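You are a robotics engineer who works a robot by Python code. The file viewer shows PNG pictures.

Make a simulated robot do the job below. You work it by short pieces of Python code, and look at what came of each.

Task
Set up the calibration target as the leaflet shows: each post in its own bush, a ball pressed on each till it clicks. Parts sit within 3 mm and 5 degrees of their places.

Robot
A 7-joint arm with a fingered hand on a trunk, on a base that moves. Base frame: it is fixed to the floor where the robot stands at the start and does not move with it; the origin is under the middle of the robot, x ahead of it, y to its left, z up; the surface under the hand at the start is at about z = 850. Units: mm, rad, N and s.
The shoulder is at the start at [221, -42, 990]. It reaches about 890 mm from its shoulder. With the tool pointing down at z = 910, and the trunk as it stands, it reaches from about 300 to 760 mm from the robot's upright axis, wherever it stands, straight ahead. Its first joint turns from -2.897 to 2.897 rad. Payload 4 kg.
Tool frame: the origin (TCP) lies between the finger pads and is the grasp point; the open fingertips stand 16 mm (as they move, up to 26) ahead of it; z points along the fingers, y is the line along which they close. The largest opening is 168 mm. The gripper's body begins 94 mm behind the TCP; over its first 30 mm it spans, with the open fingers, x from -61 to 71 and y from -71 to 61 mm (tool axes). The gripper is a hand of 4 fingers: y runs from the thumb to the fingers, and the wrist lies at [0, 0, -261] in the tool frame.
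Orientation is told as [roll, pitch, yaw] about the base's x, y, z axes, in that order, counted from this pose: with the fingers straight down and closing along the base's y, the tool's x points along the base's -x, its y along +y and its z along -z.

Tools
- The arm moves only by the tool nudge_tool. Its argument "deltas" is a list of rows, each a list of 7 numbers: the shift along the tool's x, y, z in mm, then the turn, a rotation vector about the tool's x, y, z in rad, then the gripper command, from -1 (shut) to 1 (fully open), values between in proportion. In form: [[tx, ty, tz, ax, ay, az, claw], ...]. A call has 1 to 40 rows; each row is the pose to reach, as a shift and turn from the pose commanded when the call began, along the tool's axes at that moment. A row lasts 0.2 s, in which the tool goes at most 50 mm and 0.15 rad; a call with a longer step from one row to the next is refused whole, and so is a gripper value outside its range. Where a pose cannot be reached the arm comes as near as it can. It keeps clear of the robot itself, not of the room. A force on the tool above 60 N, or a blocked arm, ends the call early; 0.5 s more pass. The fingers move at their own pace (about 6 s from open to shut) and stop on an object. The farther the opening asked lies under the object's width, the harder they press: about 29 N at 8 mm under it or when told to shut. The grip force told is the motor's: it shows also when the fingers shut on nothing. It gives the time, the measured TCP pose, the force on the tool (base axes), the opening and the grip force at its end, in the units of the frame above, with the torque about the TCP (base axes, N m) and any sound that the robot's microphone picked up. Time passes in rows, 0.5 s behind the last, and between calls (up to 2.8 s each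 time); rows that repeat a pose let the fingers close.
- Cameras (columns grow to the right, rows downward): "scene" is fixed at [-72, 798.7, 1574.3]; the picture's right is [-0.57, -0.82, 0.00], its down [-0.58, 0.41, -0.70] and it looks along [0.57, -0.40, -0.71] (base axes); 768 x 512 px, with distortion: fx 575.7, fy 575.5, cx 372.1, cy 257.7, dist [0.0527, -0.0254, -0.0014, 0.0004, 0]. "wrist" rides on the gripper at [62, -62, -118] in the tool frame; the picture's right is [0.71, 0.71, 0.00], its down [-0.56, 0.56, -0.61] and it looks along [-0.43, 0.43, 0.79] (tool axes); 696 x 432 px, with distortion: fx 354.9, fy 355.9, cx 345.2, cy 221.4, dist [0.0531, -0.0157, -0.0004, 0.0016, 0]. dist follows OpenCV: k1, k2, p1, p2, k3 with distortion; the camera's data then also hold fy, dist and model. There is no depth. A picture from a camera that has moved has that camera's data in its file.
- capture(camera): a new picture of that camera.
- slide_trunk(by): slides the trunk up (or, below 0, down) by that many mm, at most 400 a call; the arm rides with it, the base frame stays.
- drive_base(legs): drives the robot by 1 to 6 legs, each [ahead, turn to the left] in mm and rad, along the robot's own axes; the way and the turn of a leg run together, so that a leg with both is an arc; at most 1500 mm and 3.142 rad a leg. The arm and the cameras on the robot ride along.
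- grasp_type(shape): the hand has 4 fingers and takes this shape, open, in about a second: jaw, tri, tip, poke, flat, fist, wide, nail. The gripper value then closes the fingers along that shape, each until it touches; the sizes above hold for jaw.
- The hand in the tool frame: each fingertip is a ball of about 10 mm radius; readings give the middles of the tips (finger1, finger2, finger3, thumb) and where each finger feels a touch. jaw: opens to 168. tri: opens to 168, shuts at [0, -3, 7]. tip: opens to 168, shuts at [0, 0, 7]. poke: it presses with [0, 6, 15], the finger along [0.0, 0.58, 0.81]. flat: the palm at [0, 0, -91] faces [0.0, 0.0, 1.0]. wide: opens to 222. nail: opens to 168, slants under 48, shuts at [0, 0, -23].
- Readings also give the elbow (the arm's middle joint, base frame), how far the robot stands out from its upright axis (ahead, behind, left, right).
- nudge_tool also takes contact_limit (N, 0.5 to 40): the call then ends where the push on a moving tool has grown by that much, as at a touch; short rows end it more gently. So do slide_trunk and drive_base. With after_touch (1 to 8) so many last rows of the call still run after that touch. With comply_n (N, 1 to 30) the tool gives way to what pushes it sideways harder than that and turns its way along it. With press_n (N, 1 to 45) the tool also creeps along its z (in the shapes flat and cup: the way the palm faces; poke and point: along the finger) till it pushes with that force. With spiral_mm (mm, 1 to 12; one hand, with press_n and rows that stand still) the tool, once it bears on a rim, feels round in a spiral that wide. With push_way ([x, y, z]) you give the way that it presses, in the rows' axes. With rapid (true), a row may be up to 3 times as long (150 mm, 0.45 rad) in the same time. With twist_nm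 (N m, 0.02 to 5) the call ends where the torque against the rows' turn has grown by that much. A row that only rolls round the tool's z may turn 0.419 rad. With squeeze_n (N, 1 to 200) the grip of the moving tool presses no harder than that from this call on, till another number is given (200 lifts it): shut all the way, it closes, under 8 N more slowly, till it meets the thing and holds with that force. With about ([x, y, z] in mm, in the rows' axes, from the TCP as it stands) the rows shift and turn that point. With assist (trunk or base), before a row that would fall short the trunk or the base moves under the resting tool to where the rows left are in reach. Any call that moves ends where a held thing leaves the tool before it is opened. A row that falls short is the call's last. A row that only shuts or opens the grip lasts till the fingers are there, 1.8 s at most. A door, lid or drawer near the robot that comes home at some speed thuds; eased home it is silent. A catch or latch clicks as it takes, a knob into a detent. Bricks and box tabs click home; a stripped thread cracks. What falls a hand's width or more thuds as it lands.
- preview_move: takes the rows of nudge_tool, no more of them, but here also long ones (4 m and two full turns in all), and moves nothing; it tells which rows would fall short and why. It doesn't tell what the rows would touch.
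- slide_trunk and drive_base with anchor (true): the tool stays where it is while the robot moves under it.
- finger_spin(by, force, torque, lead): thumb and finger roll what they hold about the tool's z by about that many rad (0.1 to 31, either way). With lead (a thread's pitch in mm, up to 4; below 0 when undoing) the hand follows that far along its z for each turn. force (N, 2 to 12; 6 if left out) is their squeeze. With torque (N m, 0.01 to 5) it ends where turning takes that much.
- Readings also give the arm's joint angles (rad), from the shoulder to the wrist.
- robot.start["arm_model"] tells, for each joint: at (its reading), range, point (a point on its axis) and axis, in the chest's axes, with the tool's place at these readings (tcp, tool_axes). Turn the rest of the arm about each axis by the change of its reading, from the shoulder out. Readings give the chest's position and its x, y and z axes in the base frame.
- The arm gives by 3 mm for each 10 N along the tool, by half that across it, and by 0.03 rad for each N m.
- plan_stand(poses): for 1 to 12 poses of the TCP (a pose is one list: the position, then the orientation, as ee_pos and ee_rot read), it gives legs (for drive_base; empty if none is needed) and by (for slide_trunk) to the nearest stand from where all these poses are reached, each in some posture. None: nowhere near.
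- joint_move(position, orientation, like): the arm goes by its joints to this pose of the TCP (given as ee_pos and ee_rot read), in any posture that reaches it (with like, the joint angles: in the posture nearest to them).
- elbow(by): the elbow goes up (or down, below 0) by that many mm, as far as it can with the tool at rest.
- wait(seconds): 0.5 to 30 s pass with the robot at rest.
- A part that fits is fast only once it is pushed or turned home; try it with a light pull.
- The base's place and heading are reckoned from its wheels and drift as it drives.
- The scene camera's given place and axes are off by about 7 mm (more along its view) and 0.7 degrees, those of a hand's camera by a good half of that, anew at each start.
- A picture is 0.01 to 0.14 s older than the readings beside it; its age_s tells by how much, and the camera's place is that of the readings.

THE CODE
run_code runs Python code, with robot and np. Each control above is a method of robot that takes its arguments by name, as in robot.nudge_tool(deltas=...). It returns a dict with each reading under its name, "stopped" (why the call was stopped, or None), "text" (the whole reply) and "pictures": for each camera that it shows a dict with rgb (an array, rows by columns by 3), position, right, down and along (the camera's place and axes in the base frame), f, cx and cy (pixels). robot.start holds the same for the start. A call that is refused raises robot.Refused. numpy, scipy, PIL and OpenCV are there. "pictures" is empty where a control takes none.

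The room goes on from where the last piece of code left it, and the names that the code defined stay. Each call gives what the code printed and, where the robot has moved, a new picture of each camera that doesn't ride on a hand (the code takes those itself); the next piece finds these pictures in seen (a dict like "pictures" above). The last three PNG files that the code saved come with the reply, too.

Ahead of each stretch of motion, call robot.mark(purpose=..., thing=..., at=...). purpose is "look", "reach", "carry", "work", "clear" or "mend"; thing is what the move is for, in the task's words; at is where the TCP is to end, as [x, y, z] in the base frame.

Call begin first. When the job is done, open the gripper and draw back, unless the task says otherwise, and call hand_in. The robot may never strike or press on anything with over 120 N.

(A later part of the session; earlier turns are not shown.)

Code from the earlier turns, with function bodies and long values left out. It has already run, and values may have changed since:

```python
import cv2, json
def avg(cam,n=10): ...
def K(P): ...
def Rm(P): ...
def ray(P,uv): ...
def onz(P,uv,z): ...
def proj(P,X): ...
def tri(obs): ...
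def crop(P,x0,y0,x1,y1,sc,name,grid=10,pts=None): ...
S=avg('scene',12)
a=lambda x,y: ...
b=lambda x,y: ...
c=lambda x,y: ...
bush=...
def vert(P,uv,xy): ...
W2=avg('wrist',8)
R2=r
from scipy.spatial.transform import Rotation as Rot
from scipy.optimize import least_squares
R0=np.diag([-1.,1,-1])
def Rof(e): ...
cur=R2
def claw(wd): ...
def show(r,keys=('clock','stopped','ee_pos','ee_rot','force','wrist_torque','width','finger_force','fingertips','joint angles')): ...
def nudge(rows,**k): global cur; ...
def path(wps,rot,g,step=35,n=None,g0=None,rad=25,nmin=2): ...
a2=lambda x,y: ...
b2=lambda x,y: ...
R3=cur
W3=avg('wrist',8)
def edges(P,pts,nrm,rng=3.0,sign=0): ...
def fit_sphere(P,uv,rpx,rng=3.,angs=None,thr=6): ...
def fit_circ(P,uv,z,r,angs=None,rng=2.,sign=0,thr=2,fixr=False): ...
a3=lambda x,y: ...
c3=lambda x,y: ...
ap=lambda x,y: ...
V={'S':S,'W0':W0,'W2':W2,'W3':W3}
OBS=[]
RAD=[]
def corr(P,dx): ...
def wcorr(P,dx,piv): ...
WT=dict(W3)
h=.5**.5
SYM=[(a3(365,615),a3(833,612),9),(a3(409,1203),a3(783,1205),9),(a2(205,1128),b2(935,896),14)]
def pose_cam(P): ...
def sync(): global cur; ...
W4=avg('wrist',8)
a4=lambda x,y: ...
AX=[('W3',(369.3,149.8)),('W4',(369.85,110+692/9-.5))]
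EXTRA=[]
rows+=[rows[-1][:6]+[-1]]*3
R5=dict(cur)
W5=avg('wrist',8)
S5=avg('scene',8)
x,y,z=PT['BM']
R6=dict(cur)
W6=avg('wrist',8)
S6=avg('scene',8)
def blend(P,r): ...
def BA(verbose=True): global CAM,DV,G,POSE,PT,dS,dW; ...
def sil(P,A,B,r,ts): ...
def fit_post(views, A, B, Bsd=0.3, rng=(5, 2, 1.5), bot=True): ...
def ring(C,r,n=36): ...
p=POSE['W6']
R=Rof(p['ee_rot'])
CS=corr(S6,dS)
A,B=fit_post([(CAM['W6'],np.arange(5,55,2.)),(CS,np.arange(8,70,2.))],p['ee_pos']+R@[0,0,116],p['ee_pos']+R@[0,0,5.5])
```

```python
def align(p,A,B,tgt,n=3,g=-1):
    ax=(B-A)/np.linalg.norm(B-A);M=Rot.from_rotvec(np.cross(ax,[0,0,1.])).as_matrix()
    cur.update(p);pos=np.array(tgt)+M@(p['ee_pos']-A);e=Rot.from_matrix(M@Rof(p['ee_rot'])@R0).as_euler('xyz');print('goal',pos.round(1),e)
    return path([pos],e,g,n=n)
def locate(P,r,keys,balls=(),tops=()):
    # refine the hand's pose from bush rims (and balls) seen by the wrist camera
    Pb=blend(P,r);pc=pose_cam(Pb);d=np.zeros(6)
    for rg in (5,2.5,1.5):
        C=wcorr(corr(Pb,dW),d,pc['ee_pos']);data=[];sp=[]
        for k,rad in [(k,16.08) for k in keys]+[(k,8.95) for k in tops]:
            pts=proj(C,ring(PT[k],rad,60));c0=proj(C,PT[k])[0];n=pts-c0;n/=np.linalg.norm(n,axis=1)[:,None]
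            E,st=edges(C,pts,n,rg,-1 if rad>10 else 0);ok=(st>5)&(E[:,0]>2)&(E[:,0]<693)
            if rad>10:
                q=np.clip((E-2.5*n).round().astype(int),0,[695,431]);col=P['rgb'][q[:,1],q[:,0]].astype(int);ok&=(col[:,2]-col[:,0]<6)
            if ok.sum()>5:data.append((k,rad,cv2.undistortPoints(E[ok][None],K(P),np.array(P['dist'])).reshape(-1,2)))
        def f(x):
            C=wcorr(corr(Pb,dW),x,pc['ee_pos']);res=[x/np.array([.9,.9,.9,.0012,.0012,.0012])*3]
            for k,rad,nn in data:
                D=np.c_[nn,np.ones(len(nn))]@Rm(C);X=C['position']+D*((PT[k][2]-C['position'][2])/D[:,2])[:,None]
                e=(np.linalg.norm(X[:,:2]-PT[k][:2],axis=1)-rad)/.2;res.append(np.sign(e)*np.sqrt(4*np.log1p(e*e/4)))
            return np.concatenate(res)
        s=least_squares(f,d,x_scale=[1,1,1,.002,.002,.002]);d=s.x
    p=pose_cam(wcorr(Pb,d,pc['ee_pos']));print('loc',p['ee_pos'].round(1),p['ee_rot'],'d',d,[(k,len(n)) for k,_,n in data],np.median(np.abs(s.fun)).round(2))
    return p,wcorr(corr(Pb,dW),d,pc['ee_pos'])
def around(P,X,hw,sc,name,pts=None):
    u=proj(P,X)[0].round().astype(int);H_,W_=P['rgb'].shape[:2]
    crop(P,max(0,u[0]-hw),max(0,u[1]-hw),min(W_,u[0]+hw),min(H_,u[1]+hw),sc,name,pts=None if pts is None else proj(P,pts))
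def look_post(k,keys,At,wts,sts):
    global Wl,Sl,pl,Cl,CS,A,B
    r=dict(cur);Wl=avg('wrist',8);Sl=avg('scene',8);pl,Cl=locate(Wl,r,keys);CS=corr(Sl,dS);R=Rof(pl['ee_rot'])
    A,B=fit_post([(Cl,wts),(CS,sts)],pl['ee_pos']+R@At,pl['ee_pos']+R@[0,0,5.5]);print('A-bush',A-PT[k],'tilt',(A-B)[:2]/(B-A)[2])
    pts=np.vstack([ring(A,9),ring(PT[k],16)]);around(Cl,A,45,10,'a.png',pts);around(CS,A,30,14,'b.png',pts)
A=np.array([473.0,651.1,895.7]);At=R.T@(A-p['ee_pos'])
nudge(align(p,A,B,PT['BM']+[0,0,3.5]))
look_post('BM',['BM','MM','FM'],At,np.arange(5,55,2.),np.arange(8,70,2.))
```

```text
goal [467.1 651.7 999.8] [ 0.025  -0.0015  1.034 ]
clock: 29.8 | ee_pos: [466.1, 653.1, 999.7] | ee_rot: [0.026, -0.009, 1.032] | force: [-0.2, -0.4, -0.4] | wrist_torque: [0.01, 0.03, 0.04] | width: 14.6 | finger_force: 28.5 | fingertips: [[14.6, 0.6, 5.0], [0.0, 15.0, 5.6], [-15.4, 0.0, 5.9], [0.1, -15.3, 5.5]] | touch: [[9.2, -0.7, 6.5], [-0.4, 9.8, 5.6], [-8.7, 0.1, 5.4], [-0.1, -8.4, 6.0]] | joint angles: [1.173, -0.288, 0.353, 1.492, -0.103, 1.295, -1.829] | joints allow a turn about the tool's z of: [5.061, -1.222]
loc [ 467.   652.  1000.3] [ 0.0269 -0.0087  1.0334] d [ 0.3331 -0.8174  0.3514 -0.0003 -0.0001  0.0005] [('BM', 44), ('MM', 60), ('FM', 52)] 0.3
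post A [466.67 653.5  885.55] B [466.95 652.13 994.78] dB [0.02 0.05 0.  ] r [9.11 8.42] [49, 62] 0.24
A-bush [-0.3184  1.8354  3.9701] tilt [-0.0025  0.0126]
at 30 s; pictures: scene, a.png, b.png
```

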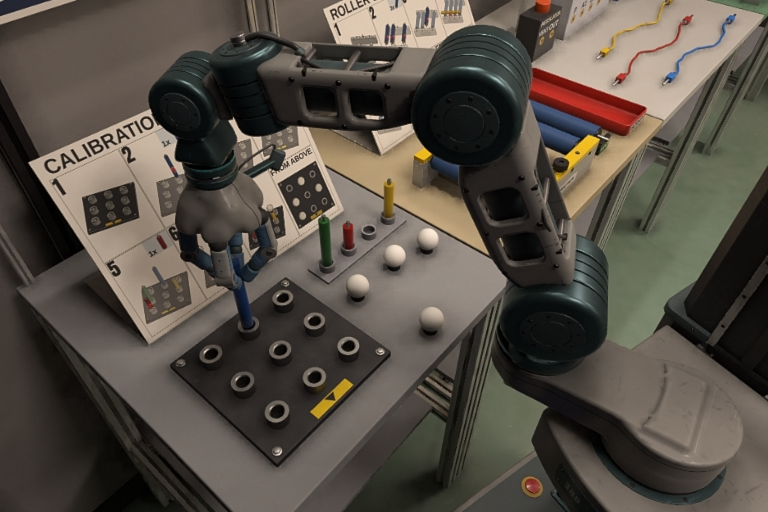

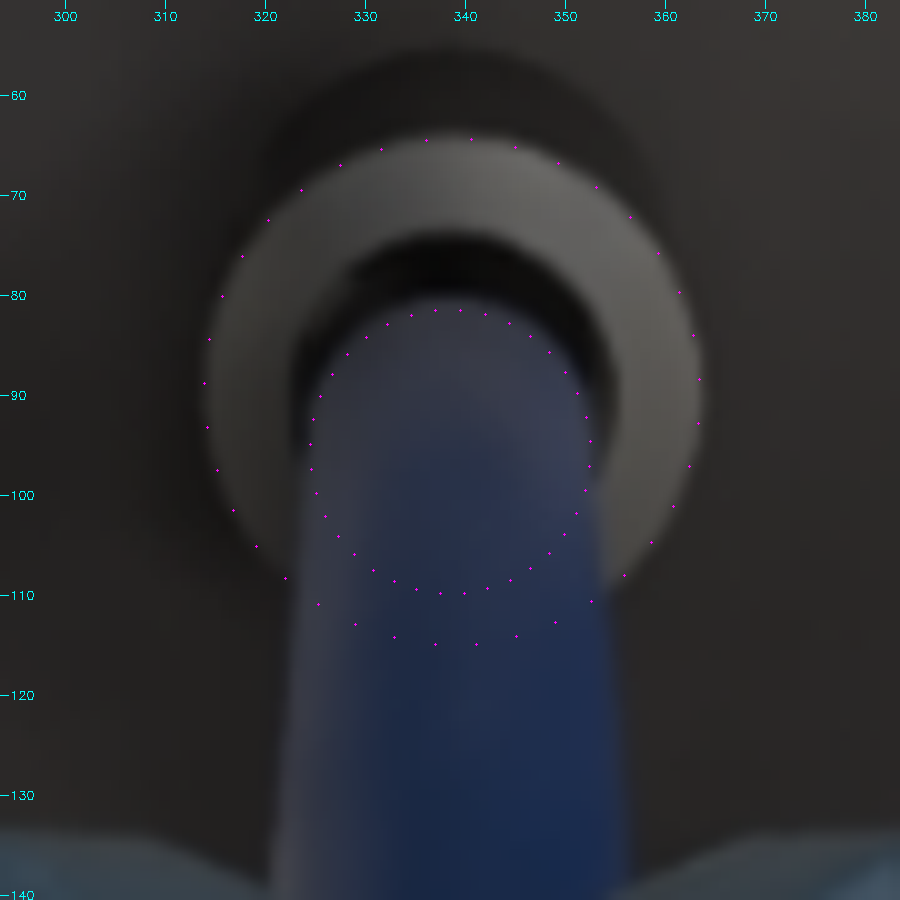

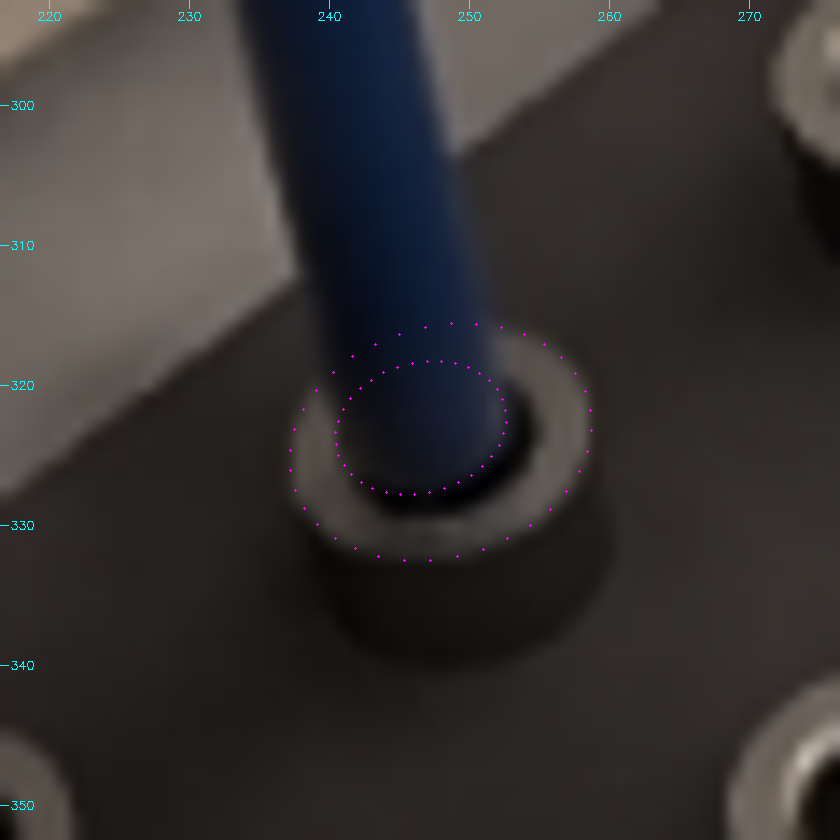

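```python
def rel(ds,g):
    Rc=Rof(cur['ee_rot']);return [list(Rc.T@np.array(d,float))+[0,0,0,g] for d in ds]
robot.mark(purpose="work",thing="blue post",at=[467,651.7,974])
cur.update(pl)
nudge(rel([[.3,-1.1,-z] for z in (1.5,4,6.5,9,12,15,18,21,23,25,27,29,31,33,35)],-1),contact_limit=10)
look_post('BM',['BM','MM','FM'],At,np.arange(30,70,2.),np.arange(30,75,2.))
```

```text
clock: 32.7 | ee_pos: [465.7, 651.6, 977.7] | ee_rot: [0.026, -0.01, 1.032] | force: [0.4, 0.7, 2.1] | wrist_torque: [0.02, -0.03, -0.01] | width: 14.6 | finger_force: 29.1 | fingertips: [[14.6, 0.6, 5.0], [0.0, 15.0, 5.6], [-15.4, 0.0, 5.9], [0.1, -15.3, 5.5]] | touch: [[9.5, -0.1, 5.5], [0.3, 9.6, 5.8], [-8.9, 0.3, 5.7], [-0.7, -9.2, 6.5]] | joint angles: [1.18, -0.298, 0.363, 1.557, -0.082, 1.22, -1.848] | joints allow a turn about the tool's z of: [5.061, -1.222] | stopped in row 12: the force on the tool changed by as much as was asked; the commanded pose now lies on the row's line, as far along as the tool got
loc [466.  650.6 977.9] [ 0.0263 -0.0091  1.0335] d [ 0.1696 -1.2363  0.5956 -0.0003 -0.      0.0006] [('BM', 44), ('MM', 44), ('FM', 50)] 0.28
post A [466.53 652.17 863.2 ] B [466.   650.8  972.43] dB [0.07 0.03 0.  ] r [9.07 8.37] [34, 46] 0.26
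A-bush [ -0.4662   0.5049 -18.3798] tilt [0.0048 0.0126]
at 33 s; pictures: scene, a.png, b.png
```

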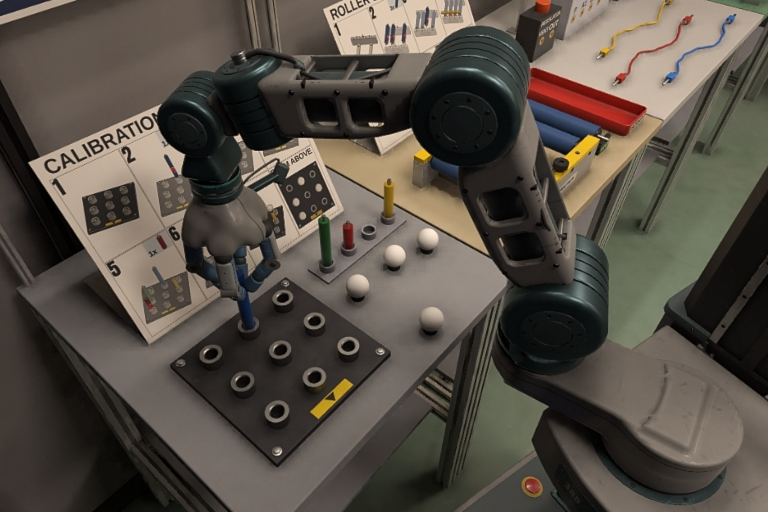

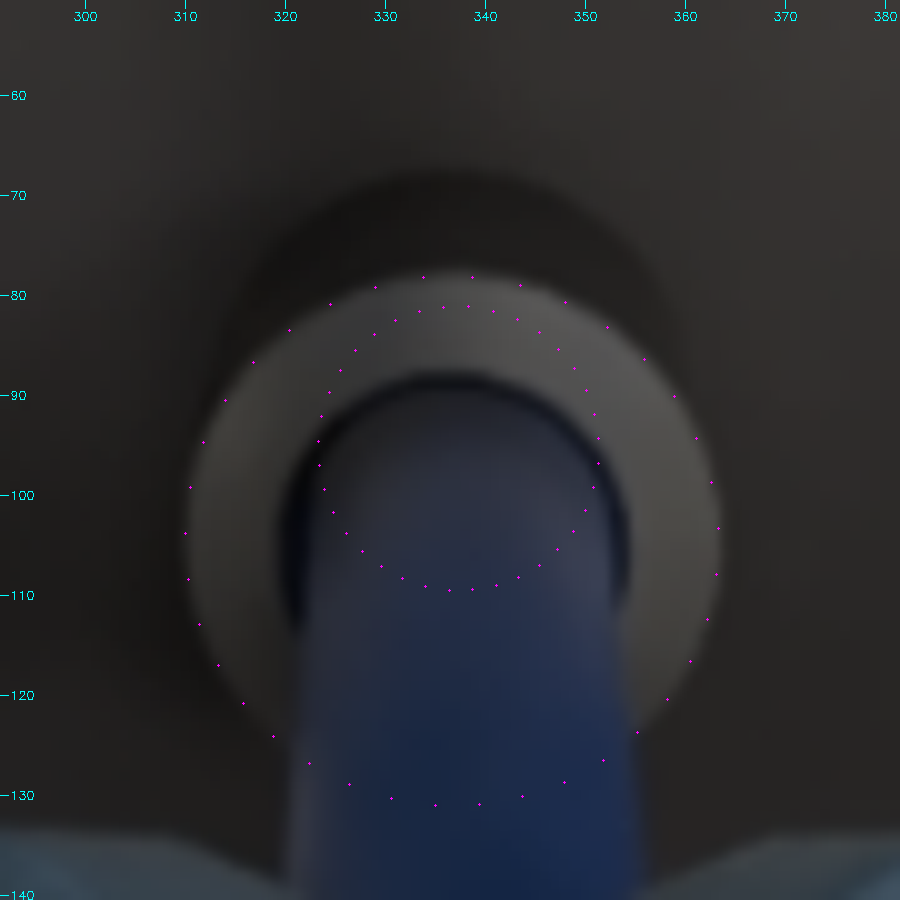

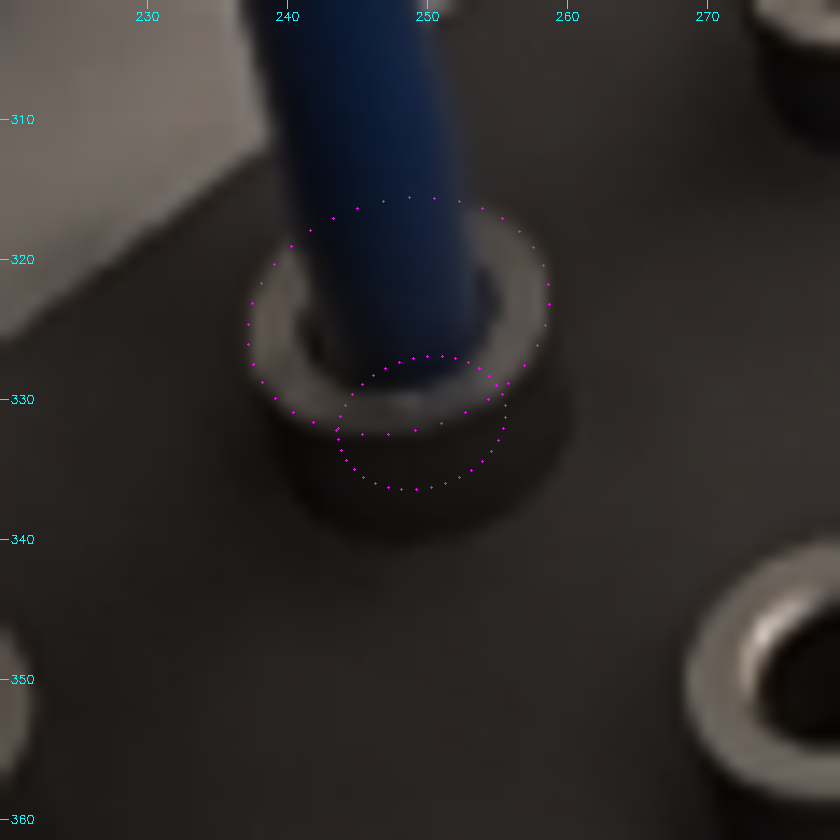

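```python
print(PT['L1'],PT['pc'],PT['rc'])
p_a=pl
nudge([[0,0,0,0,0,0,-1]]*6,press_n=20)
look_post('BM',['BM','MM','FM'],At,np.arange(30,70,2.),np.arange(30,75,2.))
T=corr(WT,dW);T['rgb']=Wl['rgb'];print(fit_circ(T,a4(418,688),-21,9,rng=4,angs=[(125,415)]))
crop(Wl,200,0,560,370,3,'a.png',grid=20)
```

```text
[315.9682 575.8371 862.5001] [538.4167 551.9527 859.9554] [543.2114 295.1932 854.5224]
clock: 34.2 | ee_pos: [466.5, 649.9, 977.6] | ee_rot: [0.025, -0.017, 1.035] | force: [-0.1, 0.9, 19.8] | mean force: [0.56, 0.34, 15.69] | wrist_torque: [0.0, 0.01, 0.0] | width: 15.3 | finger_force: 29.1 | fingertips: [[14.6, 0.6, 5.0], [0.0, 15.0, 5.6], [-15.4, 0.0, 5.9], [0.3, -14.8, 5.2]] | touch: [[9.0, 0.3, 6.1], [-0.1, 9.4, 7.0], [-8.9, -0.1, 6.1], [0.3, -8.6, 5.7]] | joint angles: [1.18, -0.3, 0.361, 1.566, -0.082, 1.208, -1.848] | joints allow a turn about the tool's z of: [5.061, -1.222]
loc [465.8 650.3 977.5] [ 0.0253 -0.0178  1.0341] d [-0.742  -0.0061 -0.7039  0.     -0.0001  0.0001] [('BM', 45), ('MM', 46), ('FM', 51)] 0.27
post A [466.4  652.61 862.83] B [465.87 650.71 972.05] dB [0.13 0.23 0.  ] r [9.11 8.29] [35, 46] 0.27
A-bush [ -0.5977   0.9399 -18.7503] tilt [0.0048 0.0173]
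(array([338.916 , 231.6934]), np.float64(8.79732280301847), np.int64(57), np.float64(0.06496200780371275))
at 34 s; pictures: scene, b.png, a.png
```

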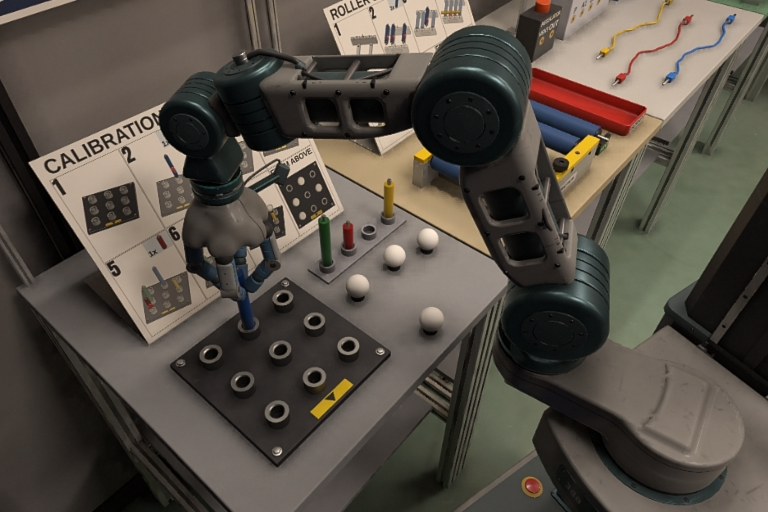

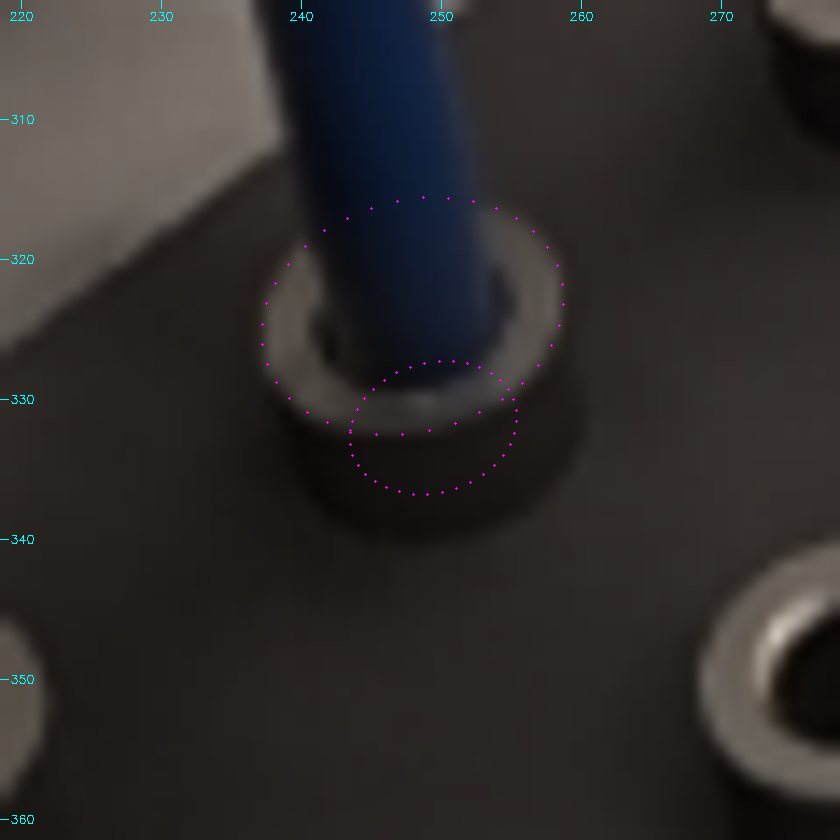

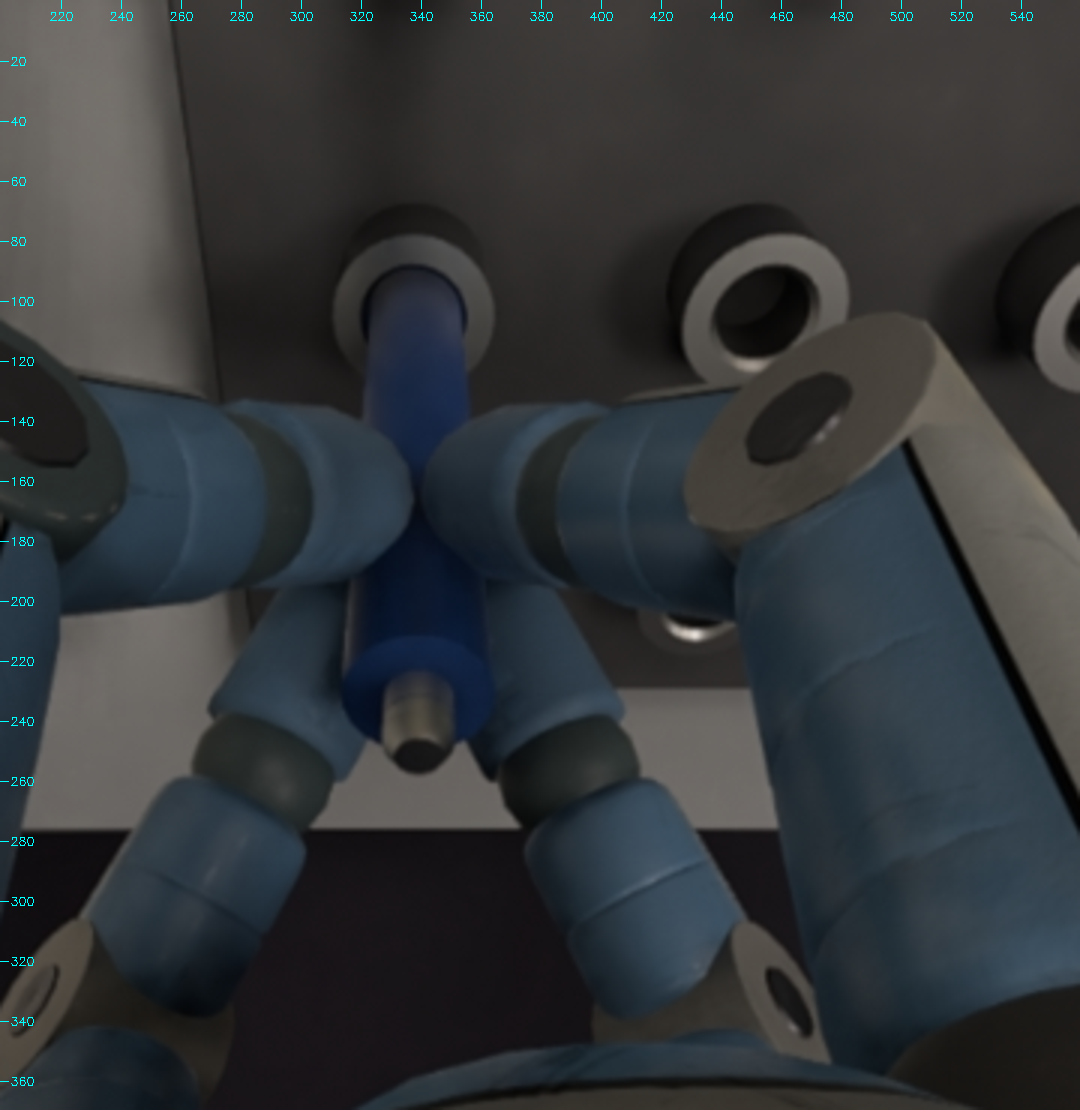

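```python
Q=dict(Cl);Q['rgb']=np.clip((Cl['rgb']/255.)**.6*400,0,255).astype(np.uint8)
around(Q,PT['MM'],40,12,'a.png',np.vstack([ring(PT['MM']-[0,0,20],9.3),ring(PT['MM']-[0,0,20],16),ring(PT['MM']-[0,0,1.5],9.3)]))
```

```text
at 34 s; pictures: a.png
```

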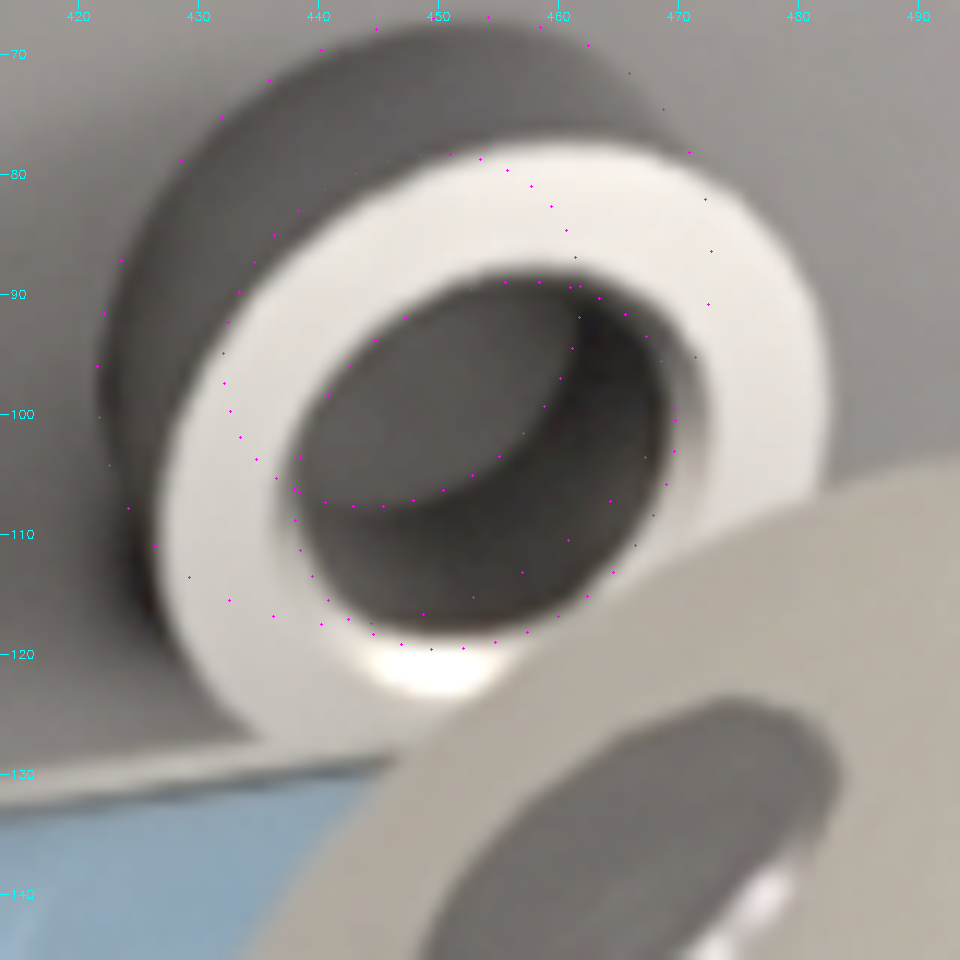

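```python
robot.mark(purpose="clear",thing="blue post",at=[466.5,651,1035])
nudge([[0,0,-5.5,0,0,0,-1],[0,0,-5.5,0,0,0,claw(40)]])
cur.update(ee_pos=np.array([466,650.6,977.9]),ee_rot=np.array([.026,-.008,1.034]))
x,y,_=PT['g']
robot.mark(purpose="reach",thing="green post",at=[float(x),float(y),946])
nudge(path([[466.5,651,1050],[x,y,1015],[x,y,946]],[0,0,1.034],claw(40),step=38,rad=22))
def look_top(k,tops,balls):
    global Wl,Sl,pl,Cl,CS
    r=dict(cur);Wl=avg('wrist',8);Sl=avg('scene',8);CS=corr(Sl,dS)
    pl,Cl=locate(Wl,r,[],tops=tops)
    crop(Cl,200,0,560,370,3,'a.png',grid=20,pts=proj(Cl,np.vstack([ring(PT[t],9,20) for t in tops]+[PT[b_] for b_ in balls]+[ring(PT[t],16,20) for t in bush])))
    around(CS,PT[k]-[0,0,20],60,9,'b.png');print('off',PT[k]-pl['ee_pos'])
look_top('g',['g','r'],['b1','b2','b3','b4'])
```

```text
clock: 35.5 | ee_pos: [466.4, 649.6, 975.1] | ee_rot: [0.028, -0.008, 1.034] | force: [0.1, -0.2, -0.6] | wrist_torque: [-0.01, -0.02, 0.0] | width: 41.1 | finger_force: 0.1 | fingertips: [[29.8, 0.0, 6.3], [0.4, 30.4, 7.1], [-29.5, -0.9, 6.0], [0.7, -30.2, 7.1]] | joint angles: [1.18, -0.298, 0.365, 1.567, -0.08, 1.21, -1.848] | joints allow a turn about the tool's z of: [5.061, -1.222]
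clock: 38.5 | ee_pos: [519.7, 481.5, 942.8] | ee_rot: [-0.002, 0.0, 1.036] | force: [-0.5, -0.5, -0.2] | wrist_torque: [-0.01, 0.0, 0.02] | width: 41.0 | finger_force: 0.1 | fingertips: [[29.8, 0.0, 6.3], [0.4, 30.4, 7.1], [-29.5, -0.9, 6.0], [0.7, -30.2, 7.1]] | joint angles: [1.428, -0.241, 0.286, 1.791, 0.002, 1.063, -2.234] | joints allow a turn about the tool's z of: [5.585, -0.873]
loc [518.8 481.5 943.4] [-0.0007 -0.0002  1.0364] d [-0.0949 -0.2245 -0.047  -0.     -0.0001  0.0001] [('g', 51), ('r', 44)] 0.18
off [ 2.0389 -0.8032 22.3108]
at 39 s; pictures: scene, a.png, b.png
```

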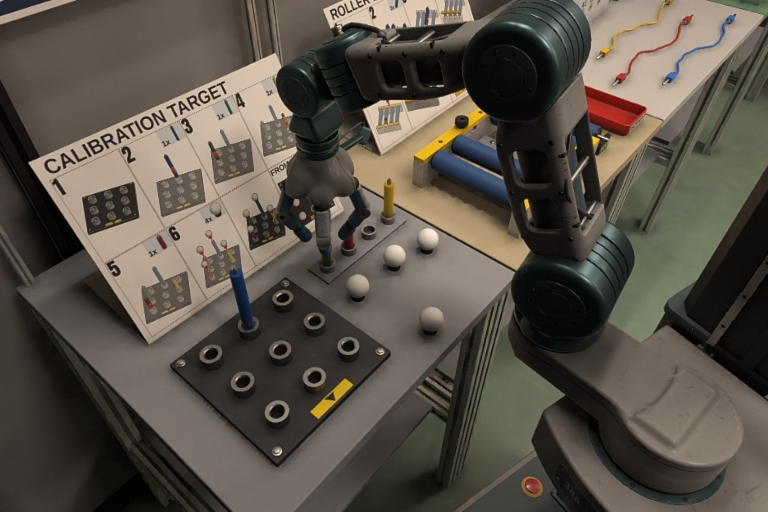

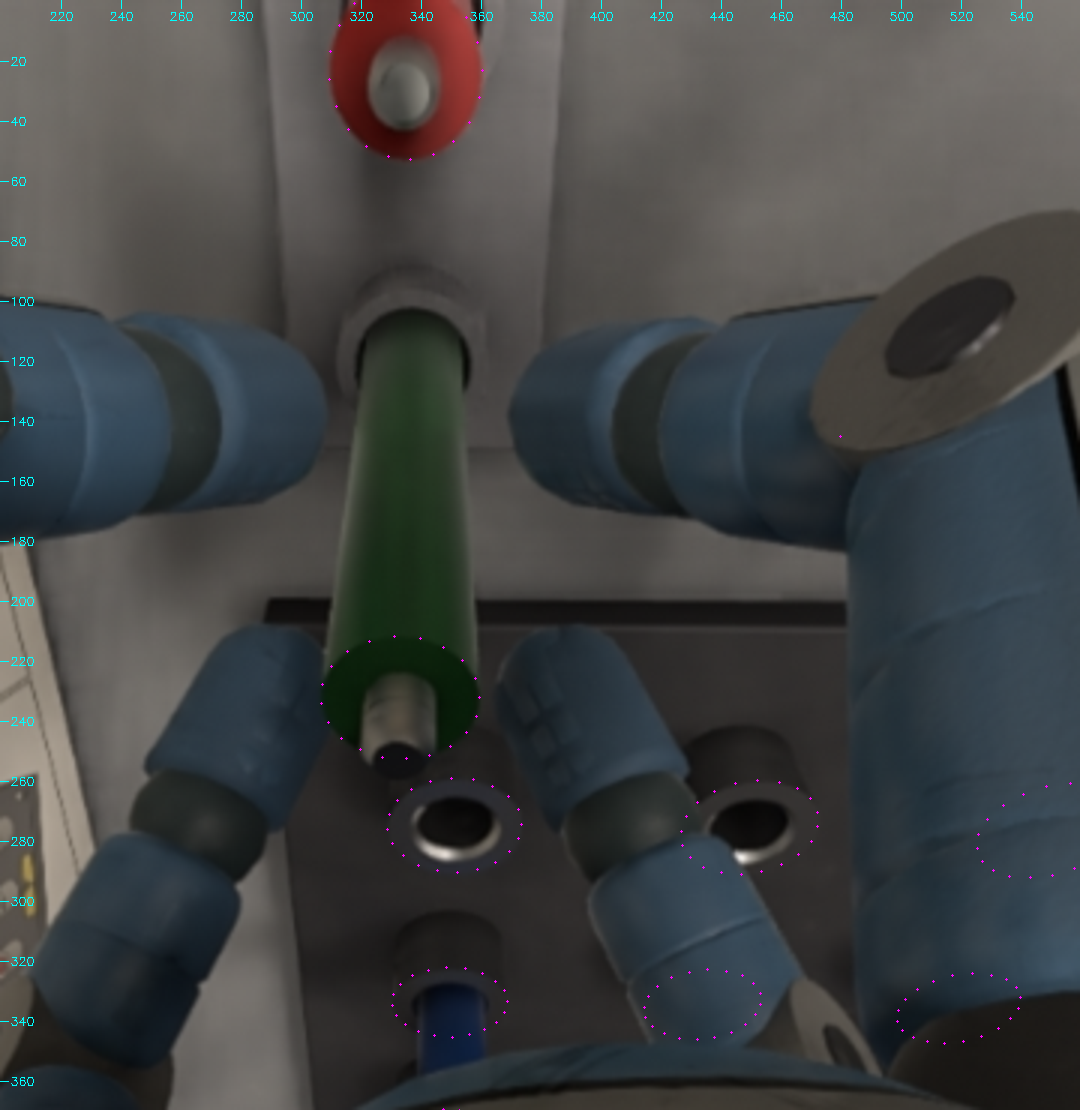

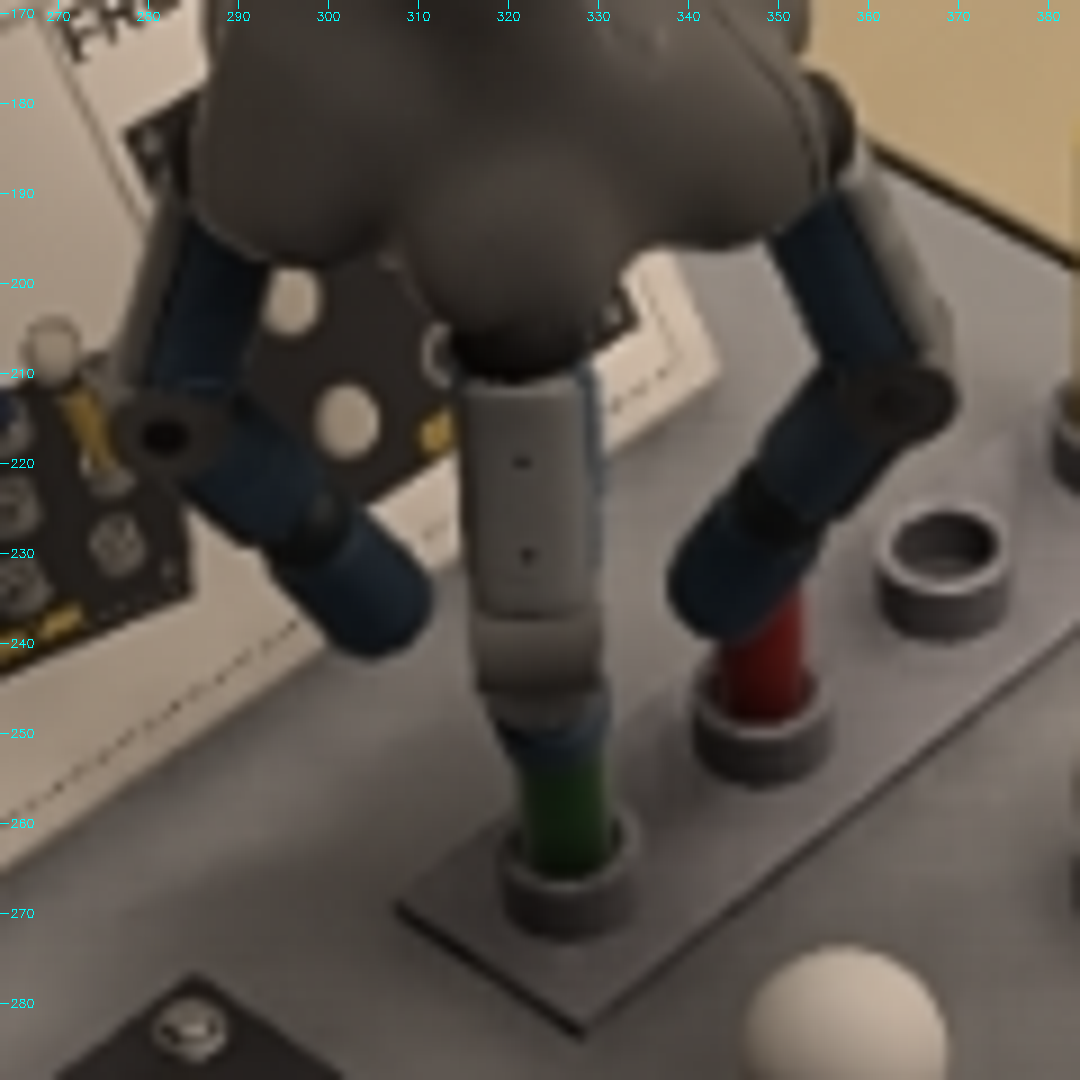

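```python
def grip(X,z=None,g0=30,**k):
    cur.update(pl);t=np.array([X[0],X[1],pl['ee_pos'][2] if z is None else z])
    rows=path([t],None,claw(g0),n=2);rows+=[rows[-1][:6]+[-1]]*2
    nudge(rows,**k);cur.update(ee_pos=t,ee_rot=pl['ee_rot']);return t
t=grip(PT['g']);L=t[2]-(PT['g'][2]-110);At=np.array([0,0,L]);print(L)
assert cur['finger_force']>20 and 12<cur['width']<19
x,y,z=PT['ML']
robot.mark(purpose="carry",thing="green post",at=[float(x),float(y),float(z-20+L)])
nudge(path([[t[0],t[1],1008],[400,570,1008],[x,y,1003],[x,y,z+L+7]],None,-1,step=38,rad=32))
look_post('ML',['ML','FL','BL'],At,np.arange(4,40,1.5),np.arange(6,50,1.5))
```

```text
clock: 40.6 | ee_pos: [521.6, 478.5, 942.1] | ee_rot: [-0.002, 0.001, 1.035] | force: [-0.1, 0.0, 0.4] | mean force: [-0.07, -0.1, 0.15] | wrist_torque: [0.02, -0.03, 0.0] | width: 14.5 | finger_force: 20.3 | fingertips: [[13.7, -0.4, 5.8], [-0.2, 16.0, 6.2], [-15.4, 0.5, 6.8], [0.0, -14.1, 5.9]] | touch: [[8.0, 0.7, 6.0], [-1.0, 10.1, 5.7], [-10.0, 1.5, 5.9], [-0.9, -7.5, 6.5]] | joint angles: [1.431, -0.239, 0.295, 1.787, 0.003, 1.058, -2.241] | joints allow a turn about the tool's z of: [5.585, -0.873]
87.68916652554071
clock: 44.1 | ee_pos: [385.5, 701.2, 975.2] | ee_rot: [-0.002, 0.001, 1.035] | force: [1.0, 0.3, -0.7] | wrist_torque: [-0.01, 0.0, 0.0] | width: 14.8 | finger_force: 28.6 | fingertips: [[14.0, 0.3, 4.3], [-0.2, 16.0, 6.2], [-15.4, 0.5, 6.8], [-0.8, -13.5, 5.5]] | touch: [[8.0, 1.0, 5.0], [-1.6, 10.0, 6.2], [-9.5, 0.8, 6.5], [-0.2, -8.0, 5.2]] | joint angles: [1.023, -0.353, 0.258, 1.716, 0.005, 1.168, -1.719] | joints allow a turn about the tool's z of: [5.061, -1.396]
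loc [384.9 701.8 975. ] [-0.0019  0.0005  1.0357] d [-0.4851 -0.0337  0.2287 -0.      0.0001 -0.0001] [('ML', 47), ('FL', 34), ('BL', 38)] 0.25
post A [385.22 702.51 887.33] B [384.94 703.8  969.52] dB [0.01 1.98 0.  ] r [9.07 7.55] [40, 39] 0.19
A-bush [3.543  0.375  5.7562] tilt [ 0.0034 -0.0157]
at 44 s; pictures: scene, a.png, b.png
```

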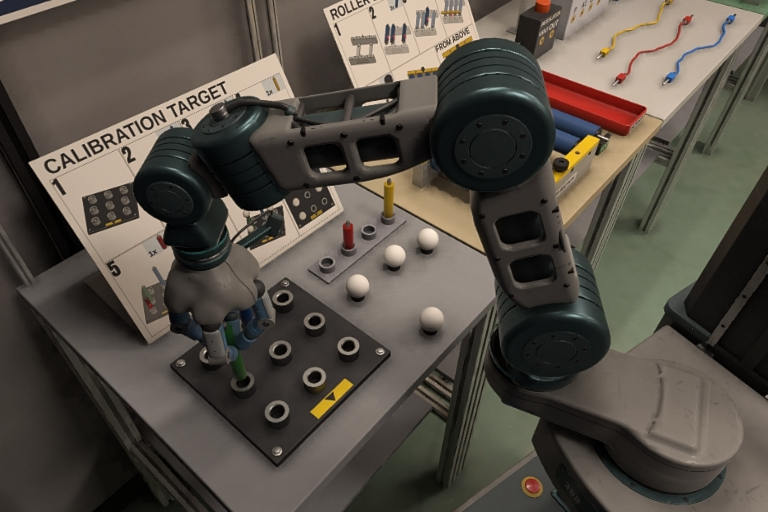

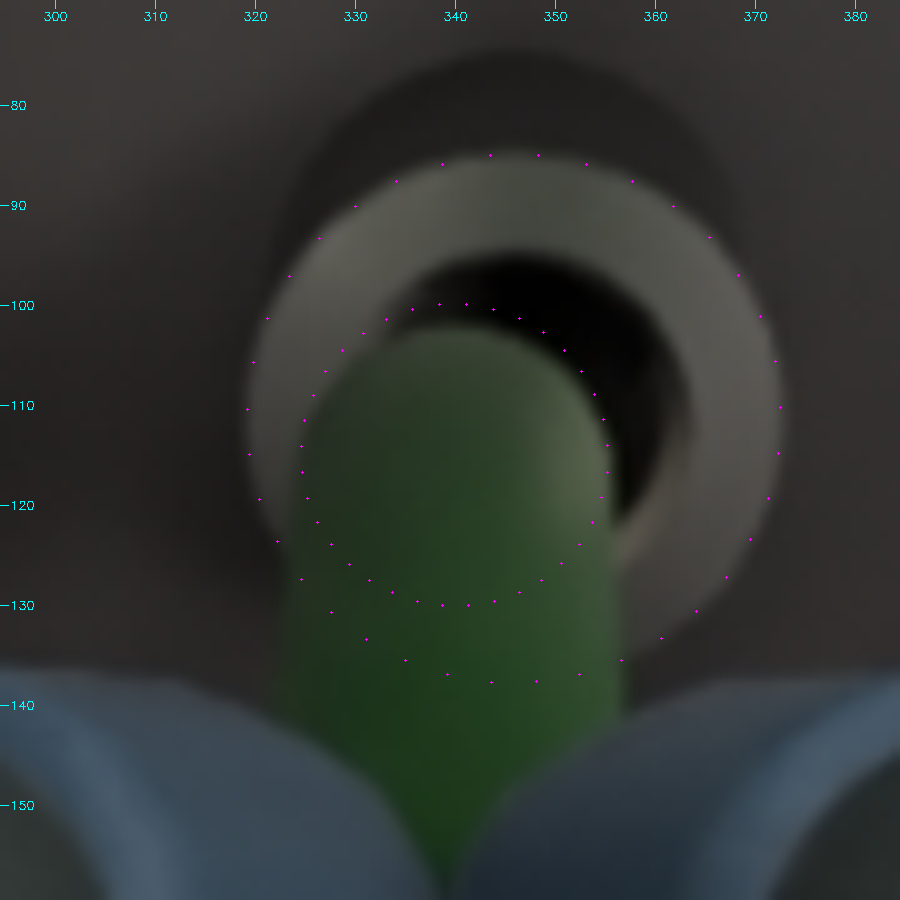

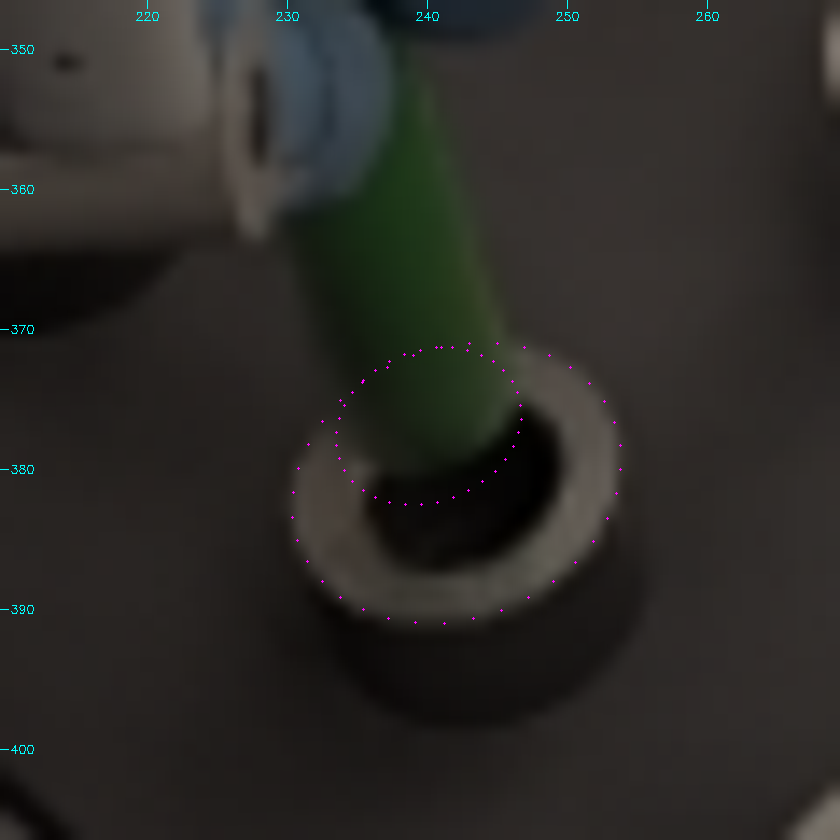

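```python
def insert(k,d,L,name):
    robot.mark(purpose="work",thing=name,at=[float(PT[k][0]),float(PT[k][1]),float(PT[k][2]-20+L)])
    cur.update(pl);h0=pl['ee_pos'][2]-L-PT[k][2]
    ds=[[d[0]*.7,d[1]*.7,-h0*.15],[d[0],d[1],-h0*.4],[d[0],d[1],-h0*.75]]+[[d[0],d[1],-h0-z] for z in (1,3.5,7,11,15,18,20,22,24,26,28)]
    nudge(rel(ds,-1),contact_limit=12);print('depth',PT[k][2]-(cur['ee_pos'][2]-L))
insert('ML',[-3.5,-.4],L,'green post')
look_post('ML',['ML','FL','BL'],At,np.arange(22,40,1.),np.arange(26,55,1.5))
```

```text
clock: 47.7 | ee_pos: [380.9, 701.6, 946.5] | ee_rot: [-0.004, 0.001, 1.035] | force: [0.3, -0.1, 1.6] | wrist_torque: [-0.04, -0.03, 0.0] | width: 14.6 | finger_force: 29.0 | fingertips: [[14.0, 0.3, 4.3], [-0.2, 16.0, 6.2], [-15.4, 0.5, 6.8], [-0.6, -13.8, 6.3]] | touch: [[8.2, 0.7, 5.2], [-1.3, 10.1, 6.4], [-10.7, 0.8, 5.5], [-0.5, -8.2, 5.8]] | joint angles: [1.021, -0.36, 0.283, 1.787, 0.005, 1.07, -1.71] | joints allow a turn about the tool's z of: [5.061, -1.396] | stopped in row 14: the force on the tool changed by as much as was asked; the commanded pose now lies on the row's line, as far along as the tool got
depth 22.764952469122818
loc [381.1 701.8 946.2] [-0.0036  0.0003  1.0356] d [-0.2519 -0.2988  0.2033 -0.      0.0001 -0.0002] [('ML', 34), ('FL', 19), ('BL', 19)] 0.23
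post A [381.41 703.69 858.53] B [381.18 701.87 940.72] dB [0.07 0.08 0.  ] r [9.04 8.23] [30, 33] 0.33
A-bush [ -0.267    1.5509 -23.0422] tilt [0.0029 0.0221]
at 48 s; pictures: scene, a.png, b.png
```

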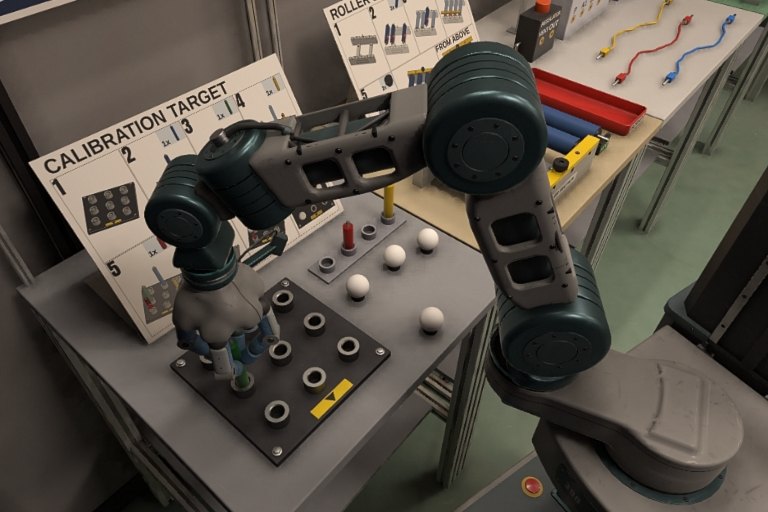

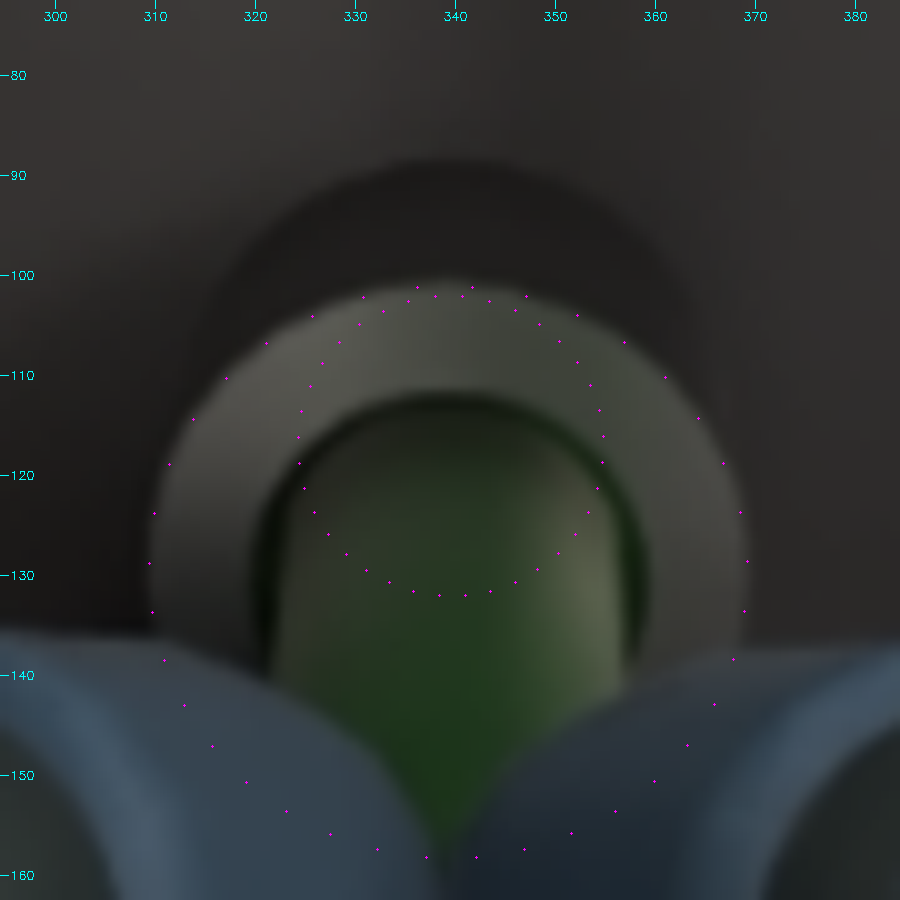

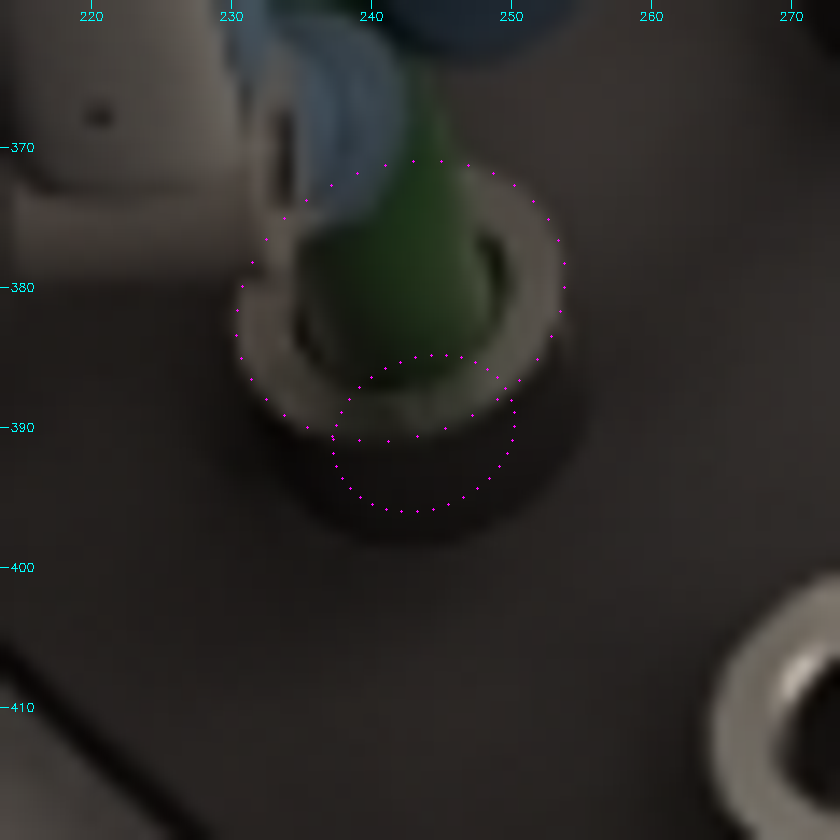

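```python
def fix(rows):
    c,s=np.cos(.012),np.sin(.012)
    return [[c*r[0]+s*r[1],-s*r[0]+c*r[1]]+r[2:] for r in rows]
print(Rof([0,0,1.03])@np.array(fix([list(Rof([0,0,1.03]).T@[0,275,0])+[0]*4])[0][:3]))
robot.mark(purpose="clear",thing="green post",at=[381.5,702,1035])
nudge([[0,0,0,0,0,0,claw(38)]])
cur.update(pl)
x,y,_=PT['y']
robot.mark(purpose="reach",thing="yellow post",at=[float(x),float(y),927])
nudge(fix(path([[381.5,702,1042],[470,520,1035],[x,y,995],[x,y,927]],[0,0,1.0356],claw(38),step=42,rad=28)))
look_top('y',['y','r'],['b1','b2','b3','b4'])
```

```text
[ -3.2999 274.9802   0.    ]
clock: 48.9 | ee_pos: [380.5, 701.7, 946.0] | ee_rot: [-0.002, 0.001, 1.035] | force: [0.7, 0.1, 0.4] | mean force: [0.17, 0.14, 0.78] | wrist_torque: [-0.01, -0.01, 0.0] | width: 38.3 | finger_force: 0.0 | fingertips: [[28.9, 0.1, 6.6], [-0.1, 27.4, 6.3], [-28.3, 0.1, 5.7], [-0.1, -29.1, 6.9]] | joint angles: [1.021, -0.36, 0.284, 1.787, 0.003, 1.07, -1.71] | joints allow a turn about the tool's z of: [5.061, -1.396]
clock: 53.5 | ee_pos: [564.4, 324.8, 925.8] | ee_rot: [0.003, 0.001, 1.027] | force: [-0.4, -0.6, 0.0] | wrist_torque: [-0.02, 0.0, -0.02] | width: 38.1 | finger_force: 0.0 | fingertips: [[28.9, 0.1, 6.6], [-0.1, 27.4, 6.3], [-28.3, 0.1, 5.7], [-0.1, -29.1, 6.9]] | joint angles: [1.635, -0.112, 0.382, 1.719, -0.003, 1.044, -2.559] | joints allow a turn about the tool's z of: [5.76, -0.524]
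loc [564.1 325.  925.9] [ 0.0036 -0.      1.0281] d [-0.3738  0.3112 -0.0243  0.      0.      0.0002] [('y', 46), ('r', 41)] 0.5
off [-3.0445 -1.3668 15.097 ]
at 54 s; pictures: scene, a.png, b.png
```

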